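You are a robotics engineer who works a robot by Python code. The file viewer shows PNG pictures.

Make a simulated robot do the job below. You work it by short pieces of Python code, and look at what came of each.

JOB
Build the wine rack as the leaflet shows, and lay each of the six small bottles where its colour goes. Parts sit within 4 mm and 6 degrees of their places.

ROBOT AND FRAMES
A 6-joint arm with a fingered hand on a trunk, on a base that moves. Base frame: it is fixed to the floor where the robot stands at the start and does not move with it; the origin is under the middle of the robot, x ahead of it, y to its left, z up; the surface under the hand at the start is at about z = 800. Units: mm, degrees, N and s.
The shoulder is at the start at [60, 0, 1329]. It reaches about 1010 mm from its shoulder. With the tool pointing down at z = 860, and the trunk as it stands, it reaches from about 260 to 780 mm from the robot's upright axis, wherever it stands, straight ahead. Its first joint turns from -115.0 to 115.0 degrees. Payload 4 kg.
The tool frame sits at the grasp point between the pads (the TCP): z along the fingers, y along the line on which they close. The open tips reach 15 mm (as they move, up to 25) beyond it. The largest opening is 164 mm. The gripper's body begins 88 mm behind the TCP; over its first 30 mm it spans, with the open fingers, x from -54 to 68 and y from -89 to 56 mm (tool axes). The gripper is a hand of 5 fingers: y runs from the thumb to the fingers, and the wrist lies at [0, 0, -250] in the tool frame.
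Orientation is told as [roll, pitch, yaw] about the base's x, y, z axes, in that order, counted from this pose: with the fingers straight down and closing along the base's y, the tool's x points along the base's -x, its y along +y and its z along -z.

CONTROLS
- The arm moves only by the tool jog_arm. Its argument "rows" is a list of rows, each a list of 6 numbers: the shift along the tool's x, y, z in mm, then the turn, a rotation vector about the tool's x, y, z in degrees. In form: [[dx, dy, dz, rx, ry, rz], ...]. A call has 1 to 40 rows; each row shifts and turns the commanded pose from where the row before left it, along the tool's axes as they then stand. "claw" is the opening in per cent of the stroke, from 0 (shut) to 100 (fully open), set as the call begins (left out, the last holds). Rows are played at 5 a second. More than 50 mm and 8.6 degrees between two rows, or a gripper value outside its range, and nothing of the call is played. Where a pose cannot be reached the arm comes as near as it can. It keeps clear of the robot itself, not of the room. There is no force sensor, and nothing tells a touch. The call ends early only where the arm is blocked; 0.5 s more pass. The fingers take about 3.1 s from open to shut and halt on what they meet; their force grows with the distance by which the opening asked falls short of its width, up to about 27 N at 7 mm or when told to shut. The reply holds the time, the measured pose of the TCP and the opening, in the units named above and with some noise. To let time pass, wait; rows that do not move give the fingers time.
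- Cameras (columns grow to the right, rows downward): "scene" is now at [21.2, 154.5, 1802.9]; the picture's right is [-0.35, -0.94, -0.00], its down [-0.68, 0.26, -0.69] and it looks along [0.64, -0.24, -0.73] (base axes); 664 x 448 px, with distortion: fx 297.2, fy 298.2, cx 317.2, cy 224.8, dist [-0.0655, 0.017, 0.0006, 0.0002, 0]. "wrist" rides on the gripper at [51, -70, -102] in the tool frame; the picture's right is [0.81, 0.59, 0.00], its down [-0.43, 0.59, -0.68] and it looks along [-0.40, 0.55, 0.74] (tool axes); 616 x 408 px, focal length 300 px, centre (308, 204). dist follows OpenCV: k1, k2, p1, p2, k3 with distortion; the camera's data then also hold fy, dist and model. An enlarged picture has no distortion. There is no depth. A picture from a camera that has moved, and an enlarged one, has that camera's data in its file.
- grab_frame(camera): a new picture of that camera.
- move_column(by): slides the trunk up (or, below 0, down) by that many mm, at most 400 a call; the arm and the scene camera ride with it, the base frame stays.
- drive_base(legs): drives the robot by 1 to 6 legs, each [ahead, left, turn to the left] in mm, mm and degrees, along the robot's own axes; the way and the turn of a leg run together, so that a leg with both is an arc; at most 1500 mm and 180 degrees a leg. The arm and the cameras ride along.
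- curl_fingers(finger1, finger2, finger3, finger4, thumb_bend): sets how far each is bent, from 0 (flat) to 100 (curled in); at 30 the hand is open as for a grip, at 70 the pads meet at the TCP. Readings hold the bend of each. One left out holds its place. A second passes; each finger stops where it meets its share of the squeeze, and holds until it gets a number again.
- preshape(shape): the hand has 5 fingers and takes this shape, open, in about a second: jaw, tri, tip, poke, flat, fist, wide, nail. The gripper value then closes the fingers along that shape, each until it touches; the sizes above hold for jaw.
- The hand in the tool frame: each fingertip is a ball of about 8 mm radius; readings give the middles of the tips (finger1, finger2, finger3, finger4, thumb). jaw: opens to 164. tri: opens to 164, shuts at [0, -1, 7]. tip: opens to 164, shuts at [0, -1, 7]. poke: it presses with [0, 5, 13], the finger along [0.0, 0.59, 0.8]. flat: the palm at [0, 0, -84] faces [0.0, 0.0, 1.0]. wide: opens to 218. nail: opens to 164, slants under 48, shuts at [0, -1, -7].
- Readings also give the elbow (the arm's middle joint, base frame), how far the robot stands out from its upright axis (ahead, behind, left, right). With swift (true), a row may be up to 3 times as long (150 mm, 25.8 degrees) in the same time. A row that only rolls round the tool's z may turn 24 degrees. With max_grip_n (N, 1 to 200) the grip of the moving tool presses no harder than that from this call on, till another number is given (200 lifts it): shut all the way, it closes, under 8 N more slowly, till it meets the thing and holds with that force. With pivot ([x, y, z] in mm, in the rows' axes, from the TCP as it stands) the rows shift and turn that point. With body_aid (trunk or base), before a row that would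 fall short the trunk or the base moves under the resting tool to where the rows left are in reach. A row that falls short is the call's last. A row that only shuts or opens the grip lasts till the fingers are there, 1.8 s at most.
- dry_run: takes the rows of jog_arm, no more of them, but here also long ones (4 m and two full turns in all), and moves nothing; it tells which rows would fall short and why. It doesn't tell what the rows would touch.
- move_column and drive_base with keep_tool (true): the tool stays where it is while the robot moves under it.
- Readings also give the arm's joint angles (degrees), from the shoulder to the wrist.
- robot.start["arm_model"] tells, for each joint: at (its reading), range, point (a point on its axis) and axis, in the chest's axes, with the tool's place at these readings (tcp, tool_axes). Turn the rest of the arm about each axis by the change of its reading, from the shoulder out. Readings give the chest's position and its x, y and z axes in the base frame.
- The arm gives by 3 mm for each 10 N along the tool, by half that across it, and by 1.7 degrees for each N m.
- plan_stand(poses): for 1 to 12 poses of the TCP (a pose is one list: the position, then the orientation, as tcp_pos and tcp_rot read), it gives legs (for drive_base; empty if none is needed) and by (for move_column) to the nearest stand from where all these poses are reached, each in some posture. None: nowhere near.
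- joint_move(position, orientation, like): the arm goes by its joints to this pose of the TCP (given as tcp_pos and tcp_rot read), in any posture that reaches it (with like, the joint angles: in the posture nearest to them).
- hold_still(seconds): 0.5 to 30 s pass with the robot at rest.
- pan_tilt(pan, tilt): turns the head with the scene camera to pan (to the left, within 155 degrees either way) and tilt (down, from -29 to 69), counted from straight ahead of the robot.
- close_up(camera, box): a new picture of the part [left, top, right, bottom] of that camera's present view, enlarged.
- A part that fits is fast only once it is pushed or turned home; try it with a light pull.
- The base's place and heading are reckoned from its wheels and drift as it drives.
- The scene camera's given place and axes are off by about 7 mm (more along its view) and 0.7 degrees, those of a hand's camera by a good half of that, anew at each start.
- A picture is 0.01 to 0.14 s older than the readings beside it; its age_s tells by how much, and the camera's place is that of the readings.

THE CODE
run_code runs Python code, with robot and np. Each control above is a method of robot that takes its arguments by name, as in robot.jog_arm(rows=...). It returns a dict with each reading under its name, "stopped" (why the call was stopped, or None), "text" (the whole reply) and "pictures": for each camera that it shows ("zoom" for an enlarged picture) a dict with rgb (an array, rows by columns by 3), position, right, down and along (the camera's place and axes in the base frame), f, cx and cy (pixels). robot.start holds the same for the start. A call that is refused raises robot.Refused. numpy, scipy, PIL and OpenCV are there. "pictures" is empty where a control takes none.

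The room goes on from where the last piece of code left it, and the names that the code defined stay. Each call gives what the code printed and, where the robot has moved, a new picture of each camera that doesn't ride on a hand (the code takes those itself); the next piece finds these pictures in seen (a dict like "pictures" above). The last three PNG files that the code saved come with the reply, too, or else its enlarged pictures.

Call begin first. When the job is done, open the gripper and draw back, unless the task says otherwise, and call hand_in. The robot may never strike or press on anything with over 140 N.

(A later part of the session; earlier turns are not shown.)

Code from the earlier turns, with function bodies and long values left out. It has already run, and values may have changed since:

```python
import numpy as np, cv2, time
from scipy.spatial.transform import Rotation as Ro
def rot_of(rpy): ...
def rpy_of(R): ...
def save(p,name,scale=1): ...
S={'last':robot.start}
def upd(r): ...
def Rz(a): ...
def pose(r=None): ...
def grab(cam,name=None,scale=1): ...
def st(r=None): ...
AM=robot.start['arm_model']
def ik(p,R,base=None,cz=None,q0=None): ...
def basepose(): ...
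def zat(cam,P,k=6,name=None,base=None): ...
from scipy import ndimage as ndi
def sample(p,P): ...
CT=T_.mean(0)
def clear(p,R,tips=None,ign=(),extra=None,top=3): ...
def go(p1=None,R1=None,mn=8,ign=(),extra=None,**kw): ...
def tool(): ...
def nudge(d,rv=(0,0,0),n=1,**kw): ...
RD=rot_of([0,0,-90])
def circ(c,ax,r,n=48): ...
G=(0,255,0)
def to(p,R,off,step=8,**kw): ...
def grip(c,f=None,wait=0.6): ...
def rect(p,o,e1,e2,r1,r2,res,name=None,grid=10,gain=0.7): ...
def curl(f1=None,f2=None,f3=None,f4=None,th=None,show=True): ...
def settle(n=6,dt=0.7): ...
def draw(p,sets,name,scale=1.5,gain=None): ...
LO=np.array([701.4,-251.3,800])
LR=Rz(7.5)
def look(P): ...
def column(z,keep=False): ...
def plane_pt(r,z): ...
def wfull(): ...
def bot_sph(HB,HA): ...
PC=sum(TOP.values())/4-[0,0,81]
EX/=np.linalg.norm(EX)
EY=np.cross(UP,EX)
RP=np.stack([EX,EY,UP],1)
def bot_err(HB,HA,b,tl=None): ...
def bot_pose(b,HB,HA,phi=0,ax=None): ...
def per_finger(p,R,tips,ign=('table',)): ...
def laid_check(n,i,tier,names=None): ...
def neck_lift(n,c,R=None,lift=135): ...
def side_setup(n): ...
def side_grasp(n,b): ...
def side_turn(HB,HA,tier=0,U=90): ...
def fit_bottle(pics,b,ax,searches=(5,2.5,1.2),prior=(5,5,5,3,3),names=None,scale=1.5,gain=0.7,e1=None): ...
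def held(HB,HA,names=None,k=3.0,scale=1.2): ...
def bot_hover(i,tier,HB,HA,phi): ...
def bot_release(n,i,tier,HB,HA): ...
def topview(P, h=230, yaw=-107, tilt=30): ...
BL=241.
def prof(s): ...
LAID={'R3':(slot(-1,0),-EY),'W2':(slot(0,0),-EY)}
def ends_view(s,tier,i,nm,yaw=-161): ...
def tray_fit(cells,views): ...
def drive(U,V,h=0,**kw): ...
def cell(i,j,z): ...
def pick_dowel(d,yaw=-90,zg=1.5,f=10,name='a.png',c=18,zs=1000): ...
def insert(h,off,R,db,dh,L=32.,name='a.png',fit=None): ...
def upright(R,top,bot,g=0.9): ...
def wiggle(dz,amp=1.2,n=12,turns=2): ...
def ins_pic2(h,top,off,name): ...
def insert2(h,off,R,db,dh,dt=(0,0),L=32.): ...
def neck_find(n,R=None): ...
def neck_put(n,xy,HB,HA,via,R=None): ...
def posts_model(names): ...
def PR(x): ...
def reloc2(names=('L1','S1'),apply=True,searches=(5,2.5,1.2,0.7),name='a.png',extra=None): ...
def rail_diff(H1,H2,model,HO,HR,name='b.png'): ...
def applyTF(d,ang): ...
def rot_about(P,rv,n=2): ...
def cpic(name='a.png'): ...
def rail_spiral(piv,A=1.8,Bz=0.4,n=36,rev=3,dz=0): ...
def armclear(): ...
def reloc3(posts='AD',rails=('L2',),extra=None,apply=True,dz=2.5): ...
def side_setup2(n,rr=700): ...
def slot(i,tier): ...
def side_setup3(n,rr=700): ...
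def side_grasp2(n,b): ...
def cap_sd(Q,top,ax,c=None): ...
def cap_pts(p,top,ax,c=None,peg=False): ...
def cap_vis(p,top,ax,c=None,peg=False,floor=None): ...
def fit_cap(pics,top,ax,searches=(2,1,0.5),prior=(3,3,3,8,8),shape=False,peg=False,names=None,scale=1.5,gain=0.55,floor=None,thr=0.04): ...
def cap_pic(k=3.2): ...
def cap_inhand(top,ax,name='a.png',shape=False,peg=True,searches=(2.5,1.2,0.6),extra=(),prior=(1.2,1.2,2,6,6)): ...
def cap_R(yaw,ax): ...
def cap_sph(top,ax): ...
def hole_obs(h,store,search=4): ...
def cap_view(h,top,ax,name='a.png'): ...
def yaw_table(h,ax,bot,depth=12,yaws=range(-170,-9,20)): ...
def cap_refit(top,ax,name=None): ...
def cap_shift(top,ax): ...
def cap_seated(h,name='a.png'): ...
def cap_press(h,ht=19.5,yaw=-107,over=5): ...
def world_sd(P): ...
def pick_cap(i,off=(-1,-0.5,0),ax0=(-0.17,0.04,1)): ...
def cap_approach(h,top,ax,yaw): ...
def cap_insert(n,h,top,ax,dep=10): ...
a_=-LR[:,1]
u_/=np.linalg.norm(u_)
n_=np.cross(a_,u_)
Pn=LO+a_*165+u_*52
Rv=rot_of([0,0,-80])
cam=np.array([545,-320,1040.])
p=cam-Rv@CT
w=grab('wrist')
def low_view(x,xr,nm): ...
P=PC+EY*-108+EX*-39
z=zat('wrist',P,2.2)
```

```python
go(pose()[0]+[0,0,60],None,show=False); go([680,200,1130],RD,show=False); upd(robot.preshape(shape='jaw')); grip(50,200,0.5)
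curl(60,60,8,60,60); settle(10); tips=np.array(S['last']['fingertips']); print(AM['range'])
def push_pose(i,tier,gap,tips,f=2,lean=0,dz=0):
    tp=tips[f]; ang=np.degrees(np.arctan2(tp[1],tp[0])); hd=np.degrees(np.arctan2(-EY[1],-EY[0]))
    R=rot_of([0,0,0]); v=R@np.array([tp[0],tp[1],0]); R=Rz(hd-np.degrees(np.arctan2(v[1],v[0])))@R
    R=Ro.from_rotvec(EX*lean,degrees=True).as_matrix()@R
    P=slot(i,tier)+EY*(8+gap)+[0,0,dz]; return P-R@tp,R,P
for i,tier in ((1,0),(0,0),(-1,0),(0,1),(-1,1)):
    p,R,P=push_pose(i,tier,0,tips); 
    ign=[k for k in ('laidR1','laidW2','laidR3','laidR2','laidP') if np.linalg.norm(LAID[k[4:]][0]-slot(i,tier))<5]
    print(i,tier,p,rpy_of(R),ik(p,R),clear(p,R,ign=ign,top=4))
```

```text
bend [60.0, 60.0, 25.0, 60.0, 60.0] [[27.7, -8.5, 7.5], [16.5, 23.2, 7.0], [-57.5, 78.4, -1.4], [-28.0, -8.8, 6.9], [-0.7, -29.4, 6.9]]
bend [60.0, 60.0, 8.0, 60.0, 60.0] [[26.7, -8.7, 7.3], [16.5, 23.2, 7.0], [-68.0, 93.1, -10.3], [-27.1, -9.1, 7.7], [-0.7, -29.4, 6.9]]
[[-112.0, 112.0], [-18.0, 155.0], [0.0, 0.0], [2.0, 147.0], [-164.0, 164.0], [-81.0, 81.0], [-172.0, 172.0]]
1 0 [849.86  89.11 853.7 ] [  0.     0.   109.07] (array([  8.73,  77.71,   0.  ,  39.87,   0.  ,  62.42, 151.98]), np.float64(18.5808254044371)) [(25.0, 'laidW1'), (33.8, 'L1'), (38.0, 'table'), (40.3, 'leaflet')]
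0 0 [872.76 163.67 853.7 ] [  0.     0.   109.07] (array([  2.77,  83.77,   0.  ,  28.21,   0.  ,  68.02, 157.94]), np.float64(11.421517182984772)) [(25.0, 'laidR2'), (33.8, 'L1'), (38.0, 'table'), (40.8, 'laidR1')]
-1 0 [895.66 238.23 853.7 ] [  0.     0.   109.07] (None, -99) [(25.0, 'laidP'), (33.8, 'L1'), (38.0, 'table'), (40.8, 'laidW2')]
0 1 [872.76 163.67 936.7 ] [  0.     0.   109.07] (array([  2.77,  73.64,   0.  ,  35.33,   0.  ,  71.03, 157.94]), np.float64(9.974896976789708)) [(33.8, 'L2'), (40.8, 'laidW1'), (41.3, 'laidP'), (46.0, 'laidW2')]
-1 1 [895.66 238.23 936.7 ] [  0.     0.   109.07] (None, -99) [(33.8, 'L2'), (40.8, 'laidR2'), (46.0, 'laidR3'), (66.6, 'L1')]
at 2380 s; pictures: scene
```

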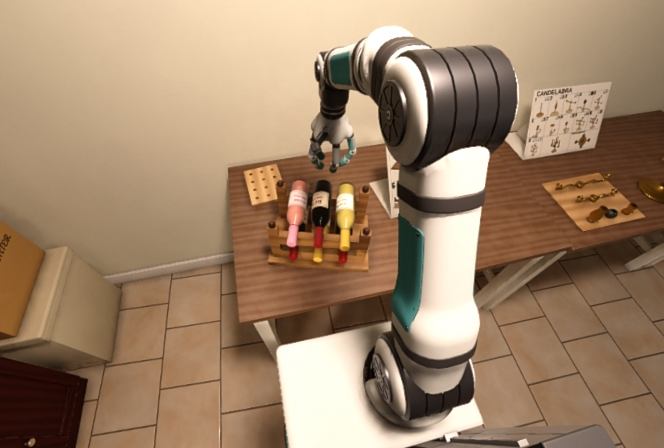

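```python
drive(150,basepose()[1],0); look(PC+[-60,0,80])
go([800,200,1120],RD,show=False); go(None,rot_of([0,0,-170]),astep=8,show=False)
p,R,P=push_pose(1,0,22,tips); go(None,R,astep=8,show=False)
go([p[0]+5,p[1]+40,1120],R,show=False); go([p[0]+5,p[1]+40,950],R,show=False,mn=15); print(armclear()); go(p,R,mn=15,step=15); print(armclear())
upd(robot.hold_still(seconds=0.5)); w=wfull(); z=zat('wrist',slot(1,0),2.2); 
draw(z,[(circ(slot(1,0),EY,28,48),G),(circ(slot(1,1),EY,28,48),G),(circ(slot(0,0),EY,28,48),G)],'a.png',1.5,0.6)
NE=lambda i,tier: slot(i,tier)-EY*BL
s=zat('scene',NE(1,0),6); save(s['rgb'],'b.png'); print(S['last']['fingertips'])
```

```text
base [148.99 201.36  -0.25]
[(119.2, 'leaflet'), (183.7, 'wall'), (222.1, 'laidW1')]
t 2393.4 W [871.27  81.31 853.4 ] [ -0.1   -0.1  109.07] w 18.8 J [9.9, 65.0, 0.0, 64.4, 0.2, 50.4, 150.6] chest 1218
[(51.1, 'leaflet'), (144.0, 'laidW1'), (148.9, 'capC')]
[[26.7, -8.7, 7.3], [16.5, 23.2, 7.0], [-68.0, 93.1, -10.3], [-27.1, -9.1, 7.7], [-0.7, -29.4, 6.9]]
at 2394 s; pictures: scene, a.png, b.png
```

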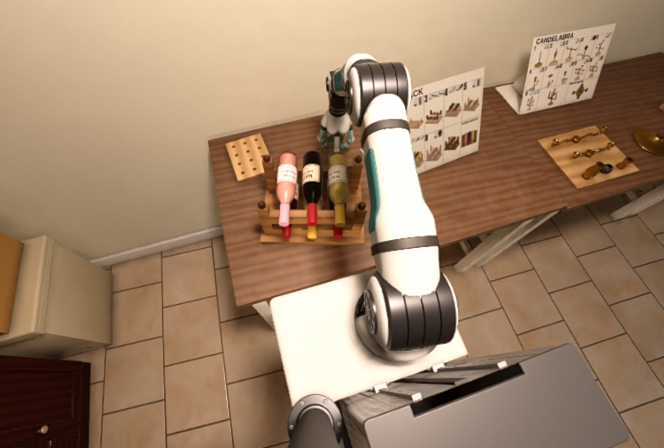

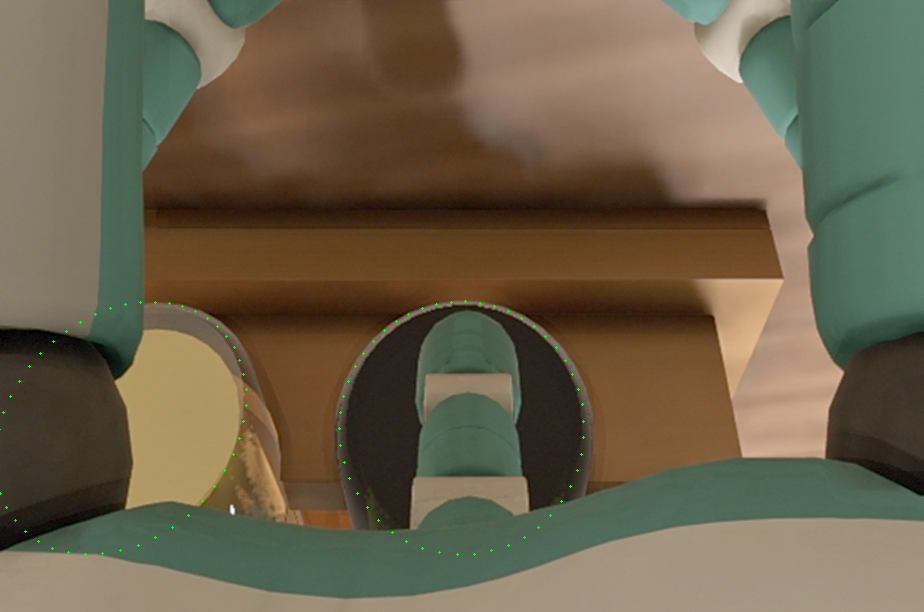

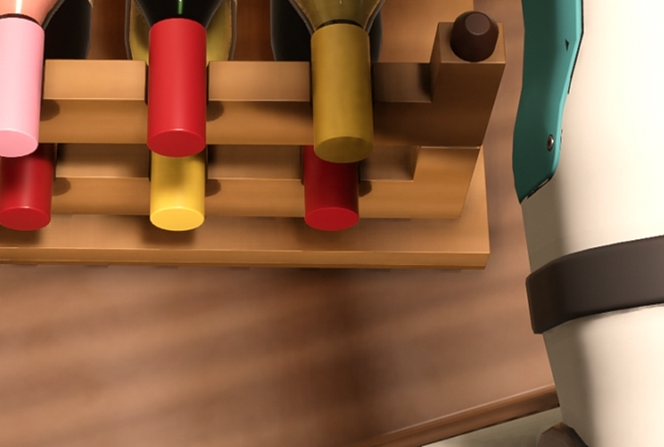

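```python
def edge_at(z,x,zz,s0,w=7,hw=3,key=None):
    ss=np.arange(s0-w,s0+w,0.1); xs=np.arange(x-hw,x+hw+.1,0.5); P=PC+xs[None,:,None]*EX+ss[:,None,None]*EY; P[...,2]=zz
    I=sample(z,P).mean(1); f=np.log(I+8); f=np.stack([f[:,0]-f[:,1],f[:,1]-f[:,2],0.5*f.mean(1)],1) if key is None else f.mean(1,keepdims=True)
    g=np.linalg.norm(ndi.gaussian_filter1d(f,5,axis=0,order=1,mode='nearest'),axis=1); j=g.argmax(); return ss[j]
def necks(name=None):
    upd(robot.hold_still(seconds=0.5)); z=zat('scene',PC-EY*112+[0,0,70],6); out={}
    ref=np.mean([edge_at(z,x,821,-112,w=3.5,hw=8,key=1) for x in (-120,-39,39,120)])
    for tier in (0,1):
        for i in (-1,0,1): out[(i,tier)]=round(float(edge_at(z,78*i,slot(i,tier)[2]-13.8,-117,w=5.5)-ref),2)
    if name: save(z['rgb'],name)
    print('ref',round(ref,2),out); return out
n0=necks('a.png'); n0=necks()
p,R,P=push_pose(1,0,8,tips); to(P,R,tips[2],tol=0.8,n=3,step=4); necks()
for k in range(7):
    nudge(-EY*1.5,n=1); nn=necks(); t,Rt=tool(); ft=np.array(S['last']['fingertips'][2]); print('   gap',round((t+Rt@tips[2]-slot(1,0))@EY-8,1),ft)
    if n0[(1,0)]-nn[(1,0)]>0.8: break
```

```text
ref -111.9 {(-1, 0): -2.8, (0, 0): -2.2, (1, 0): -1.2, (-1, 1): -3.0, (0, 1): -1.8, (1, 1): -4.7}
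ref -111.95 {(-1, 0): -2.65, (0, 0): -2.15, (1, 0): -1.15, (-1, 1): -2.95, (0, 1): -1.75, (1, 1): -4.75}
fine 3 at [746.2  120.32 864.07] err [-1.1  -0.28  0.07] rot [ -0.12  -0.05 109.1 ]
ref -111.78 {(-1, 0): -2.63, (0, 0): -2.13, (1, 0): -1.13, (-1, 1): -2.93, (0, 1): -1.73, (1, 1): -4.73}
ref -111.78 {(-1, 0): -2.73, (0, 0): -2.13, (1, 0): -1.13, (-1, 1): -2.93, (0, 1): -1.73, (1, 1): -4.73}
   gap 4.5 [-68.   93.1 -10.3]
ref -111.78 {(-1, 0): -2.73, (0, 0): -2.13, (1, 0): -1.13, (-1, 1): -2.93, (0, 1): -1.73, (1, 1): -4.63}
   gap 4.3 [-68.   93.1 -10.3]
ref -111.78 {(-1, 0): -2.73, (0, 0): -2.13, (1, 0): -1.13, (-1, 1): -2.93, (0, 1): -1.73, (1, 1): -4.63}
   gap 3.1 [-67.2  92.7  -8.2]
ref -111.78 {(-1, 0): -2.73, (0, 0): -2.13, (1, 0): -1.13, (-1, 1): -2.93, (0, 1): -1.73, (1, 1): -4.63}
   gap 1.9 [-67.2  92.7  -8.2]
ref -111.83 {(-1, 0): -2.68, (0, 0): -2.18, (1, 0): -1.08, (-1, 1): -2.98, (0, 1): -1.68, (1, 1): -4.78}
   gap 0.5 [-67.2  92.7  -8.2]
ref -111.9 {(-1, 0): -2.7, (0, 0): -2.1, (1, 0): -3.5, (-1, 1): -3.0, (0, 1): -1.7, (1, 1): -4.8}
   gap -0.1 [-67.7  94.   -8.7]
at 2404 s; pictures: scene, a.png
```

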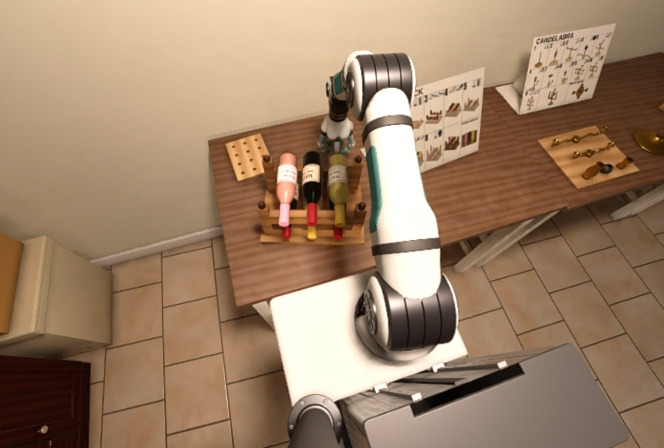

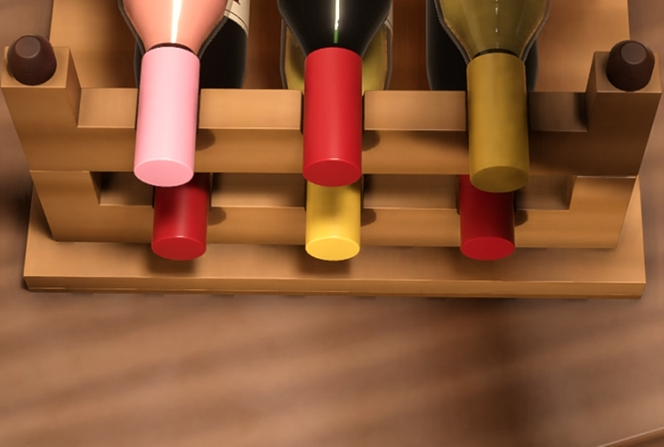

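```python
def push_until(i,tier,goal=3.9,step=0.8,n=16):
    key=(i,tier)
    import io,contextlib
    for k in range(n):
        with contextlib.redirect_stdout(io.StringIO()): nn=necks()
        t,Rt=tool(); gap=(t+Rt@tips[2]-slot(i,tier))@EY-8; print('   ',key,'gap',round(gap,1),'neck',nn[key])
        if -nn[key]>=goal or gap<-4.5: break
        nudge(-EY*(step if gap<3 else 1.5),n=1)
    nudge(EY*14,n=3); return necks()
push_until(1,0)
def push(i,tier):
    p,R,P=push_pose(i,tier,14,tips); go(p,R,mn=7,step=15,show=False); p,R,P=push_pose(i,tier,6,tips); to(P,R,tips[2],tol=1.0,n=2,step=4,show=False); return push_until(i,tier)
push(0,0);
```

```text
(1, 0) gap -1.4 neck -3.28
    (1, 0) gap -2.1 neck -3.53
    (1, 0) gap -3.4 neck -5.73
ref -111.83 {(-1, 0): -2.68, (0, 0): -2.18, (1, 0): -5.58, (-1, 1): -2.98, (0, 1): -1.78, (1, 1): -4.68}
    (0, 0) gap 5.2 neck -2.35
    (0, 0) gap 4.6 neck -2.38
    (0, 0) gap 4.1 neck -2.38
    (0, 0) gap 2.1 neck -2.43
    (0, 0) gap 2.1 neck -2.43
    (0, 0) gap 1.3 neck -2.5
    (0, 0) gap -0.1 neck -2.53
    (0, 0) gap -0.1 neck -2.65
    (0, 0) gap -0.0 neck -2.8
    (0, 0) gap -1.6 neck -3.28
    (0, 0) gap -2.4 neck -3.83
    (0, 0) gap -2.0 neck -4.0
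ref -111.63 {(-1, 0): -2.98, (0, 0): -3.98, (1, 0): -5.88, (-1, 1): -3.28, (0, 1): -1.98, (1, 1): -4.98}
at 2426 s; pictures: scene, 4295_zoom.png, 4300_zoom.png, 4305_zoom.png
```

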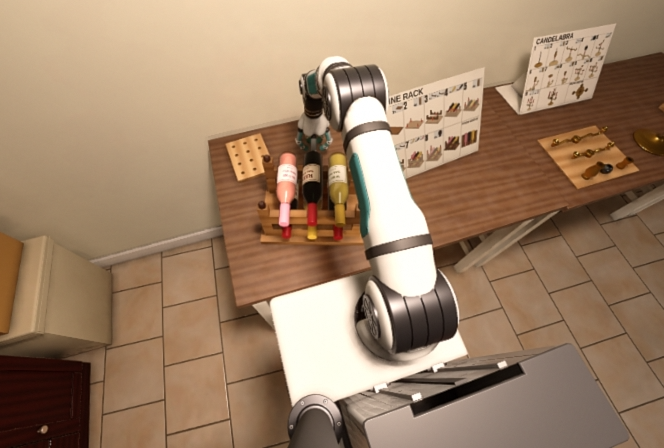

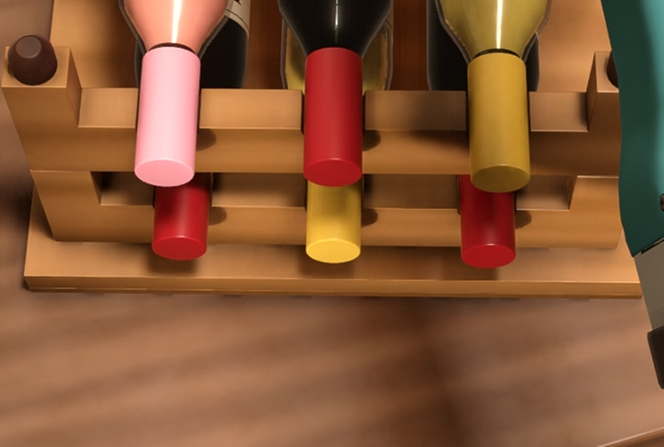

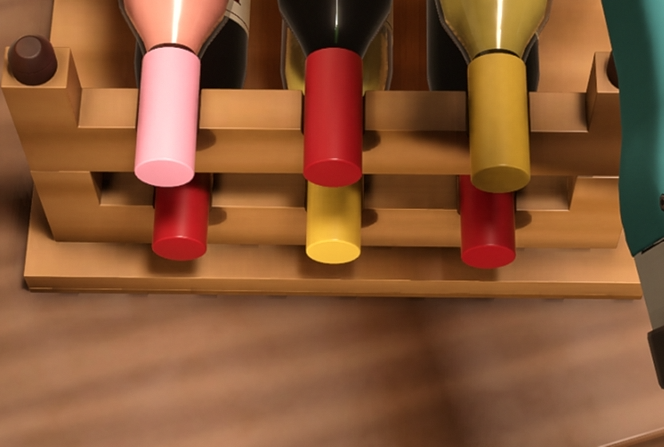

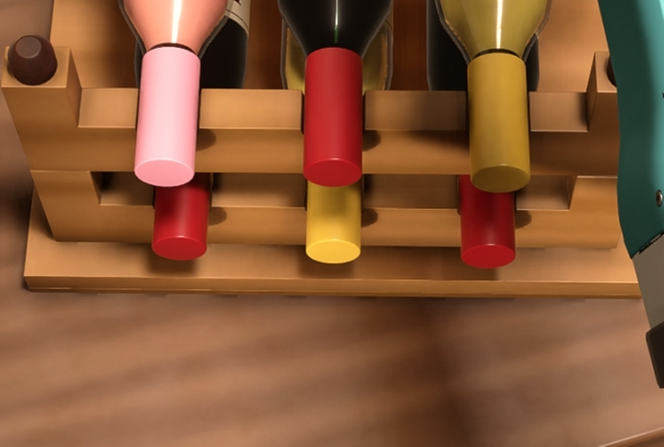

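```python
def push(i,tier,goal):
    p,R,P=push_pose(i,tier,15,tips); go(p,R,mn=7,step=15,show=False); p,R,P=push_pose(i,tier,6,tips); to(P,R,tips[2],tol=1.0,n=2,step=4,show=False); return push_until(i,tier,goal=goal,step=0.7)
push(-1,0,3.6); push(-1,1,3.7); push(0,1,3.4); print(armclear())
```

```text
(-1, 0) gap 5.9 neck -2.68
    (-1, 0) gap 3.7 neck -2.58
    (-1, 0) gap 3.3 neck -2.68
    (-1, 0) gap 0.7 neck -2.58
    (-1, 0) gap 0.5 neck -2.58
    (-1, 0) gap -0.3 neck -2.83
    (-1, 0) gap -0.3 neck -2.83
    (-1, 0) gap -1.0 neck -3.98
ref -111.93 {(-1, 0): -3.98, (0, 0): -3.78, (1, 0): -5.58, (-1, 1): -2.98, (0, 1): -1.68, (1, 1): -4.68}
    (-1, 1) gap 6.7 neck -3.0
    (-1, 1) gap 5.1 neck -2.95
    (-1, 1) gap 3.2 neck -2.93
    (-1, 1) gap 0.4 neck -2.98
    (-1, 1) gap 0.3 neck -2.98
    (-1, 1) gap 0.3 neck -3.35
    (-1, 1) gap -0.0 neck -3.3
    (-1, 1) gap 0.1 neck -3.4
    (-1, 1) gap -1.1 neck -4.43
ref -111.95 {(-1, 0): -3.95, (0, 0): -3.75, (1, 0): -5.65, (-1, 1): -4.35, (0, 1): -1.75, (1, 1): -4.75}
    (0, 1) gap 5.8 neck -2.0
    (0, 1) gap 4.8 neck -2.0
    (0, 1) gap 2.4 neck -2.03
    (0, 1) gap 2.4 neck -2.03
    (0, 1) gap 1.7 neck -2.1
    (0, 1) gap 1.7 neck -2.1
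    (0, 1) gap 1.7 neck -2.08
    (0, 1) gap 1.8 neck -2.03
    (0, 1) gap 0.6 neck -2.33
    (0, 1) gap -0.5 neck -2.38
    (0, 1) gap -1.8 neck -4.08
ref -111.7 {(-1, 0): -4.2, (0, 0): -4.0, (1, 0): -5.8, (-1, 1): -4.6, (0, 1): -4.1, (1, 1): -5.0}
[(139.3, 'leaflet'), (171.4, 'wall'), (208.0, 'laidR2')]
at 2468 s; pictures: scene, 4462_zoom.png, 4467_zoom.png, 4472_zoom.png
```

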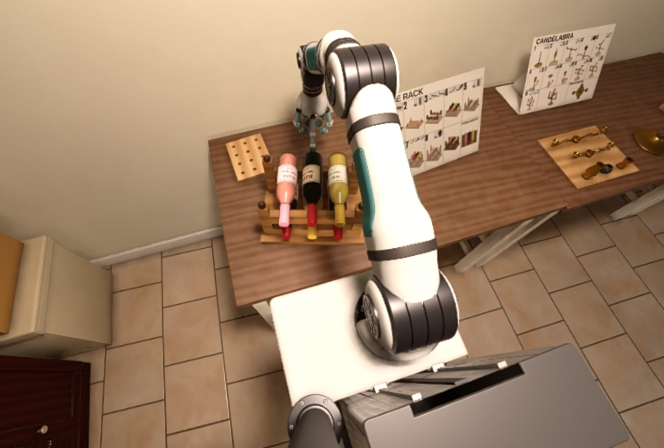

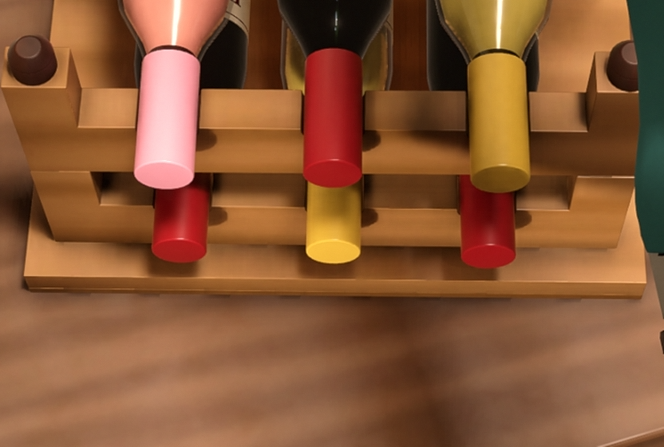

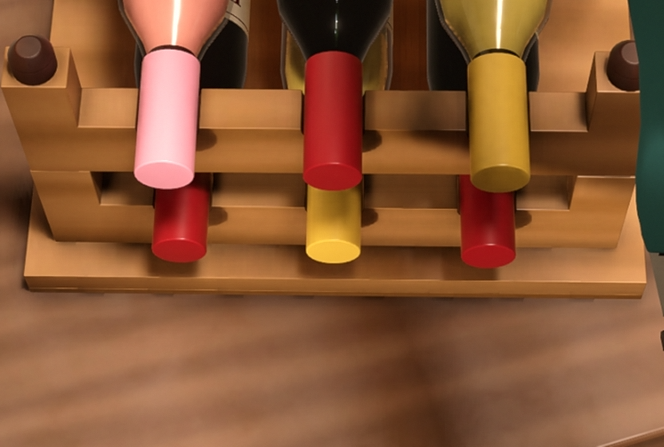

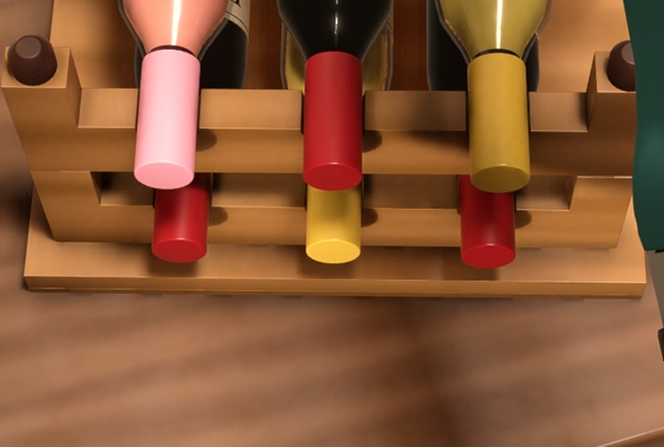

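```python
p,R=pose(); go(p+EY*15+[0,0,0],None,show=False); p,R=pose(); go([p[0]-10,p[1],1030],None,show=False,mn=12); go([820,200,1120],None,show=False)
go(None,rot_of([0,0,-170]),astep=8,show=False); go([700,200,1130],RD,astep=8,show=False)
upd(robot.preshape(shape='tri')); grip(100,200,0.5); drive(70,basepose()[1],0)
i1=low_view(135,85,'a.png'); i2=low_view(-39,-39,None); 
P=PC+EY*-108+EX*-39; P[2]=866; z=zat('wrist',P,2.2); rect(z,[PC[0],PC[1],866],EX,EY,(-100,20),(-125,-80),0.1,'b.png',10);
```

```text
base [ 69.48 202.22  -0.37]
camera [ 131.89 -113.59  366.1 ]
camera [ -40.56 -109.92  369.44]
at 2486 s; pictures: scene, a.png, b.png
```

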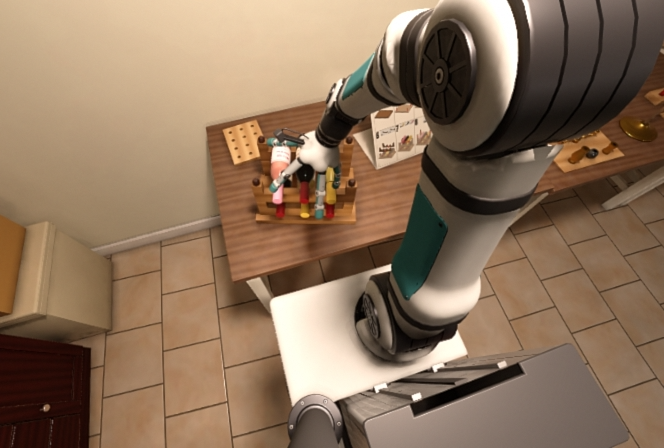

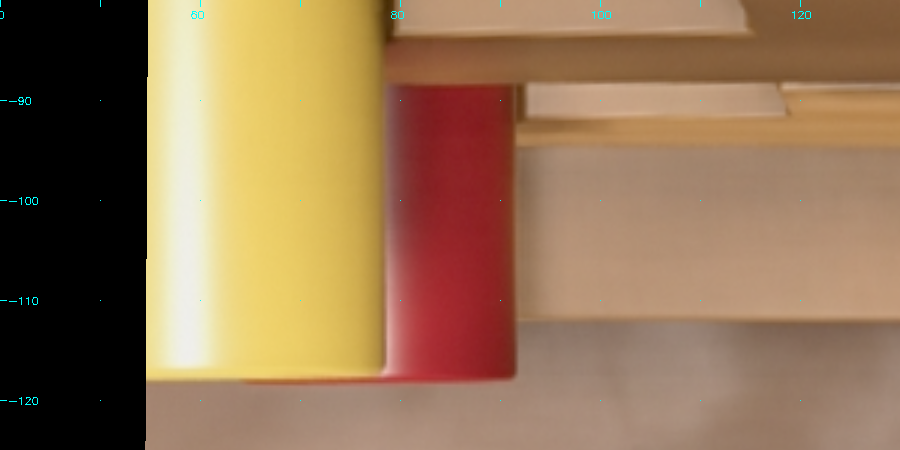

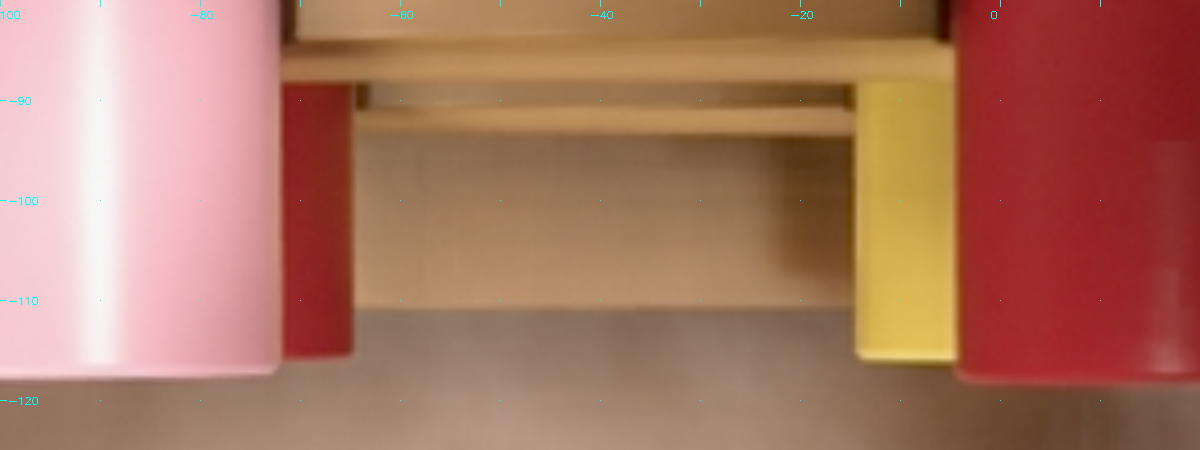

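```python
go(pose()[0]+[0,0,70],None,show=False); p,Rb=plane_pt(560,1140); go(p,Rb@RD,show=False); upd(robot.preshape(shape='jaw')); grip(100,200,0.5)
upd(robot.drive_base(legs=[[-330,0,0]])); print(basepose())
p,Rb=plane_pt(500,1120); go(p+[0,-130,0],Rb@RD,show=False); column(1050); look(PC+[0,0,80]); upd(robot.hold_still(seconds=2)); st()
b=grab('scene'); z=zat('scene',PC+[0,0,85],4.5,None,b); draw(z,[],'a.png',1.7,0.8)
z=zat('scene',PC+[100,-130,60],1.8,None,b); draw(z,[],'b.png',1.5,0.9);
```

```text
[-273.4   206.47   -0.7 ]
t 2501.7 W [224.14  68.31 954.3 ] [  0.1    0.   -90.53] w 164.0 J [16.4, 10.0, 0.0, 113.1, 0.0, 56.8, -16.6] chest 1052
at 2502 s; pictures: scene, a.png, b.png
```

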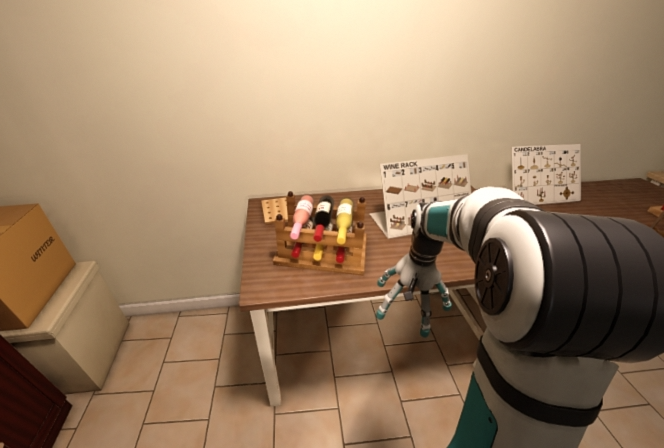

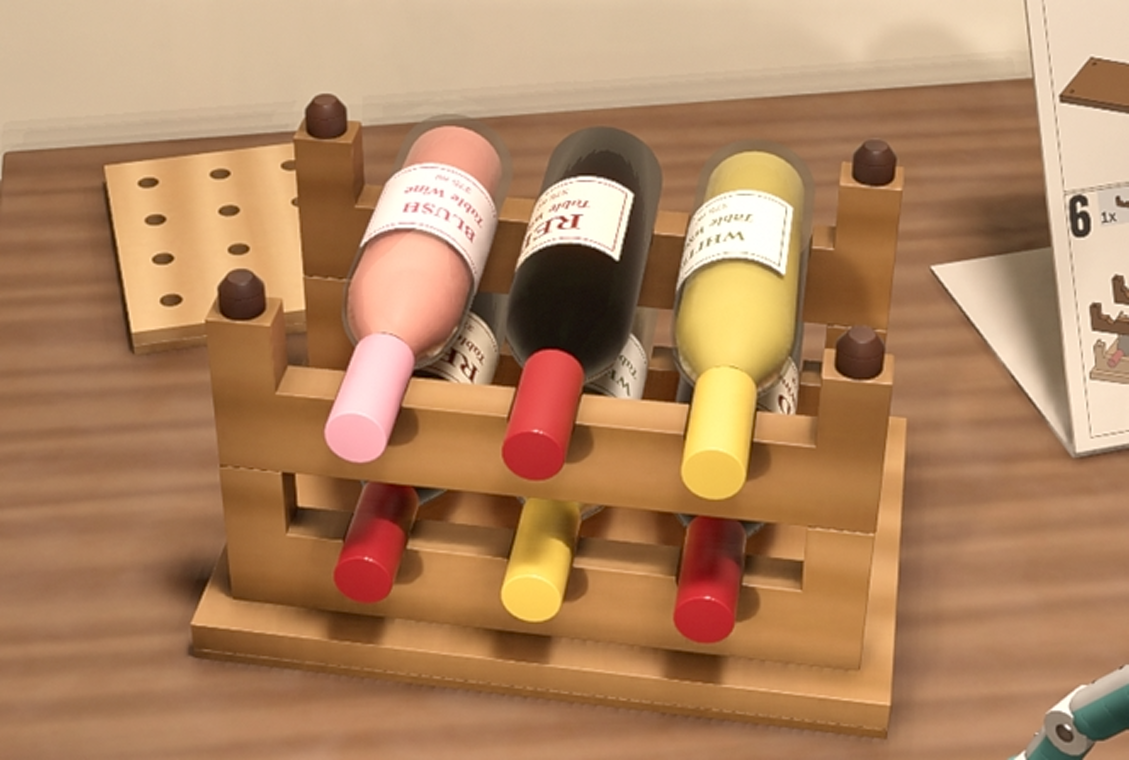

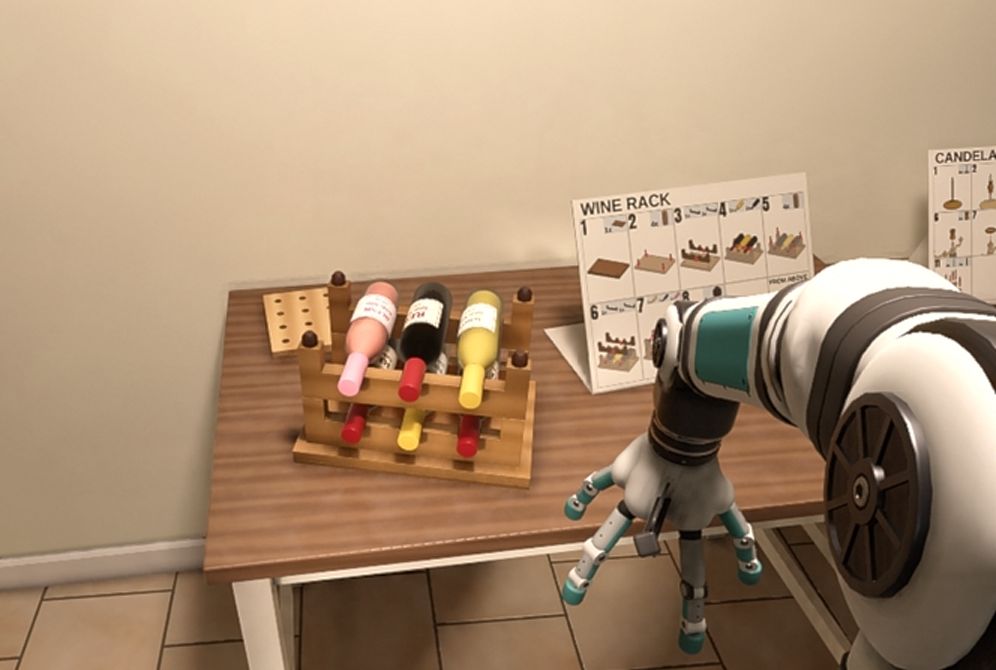

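Request:
hand_in()

```text
Handed in.
```

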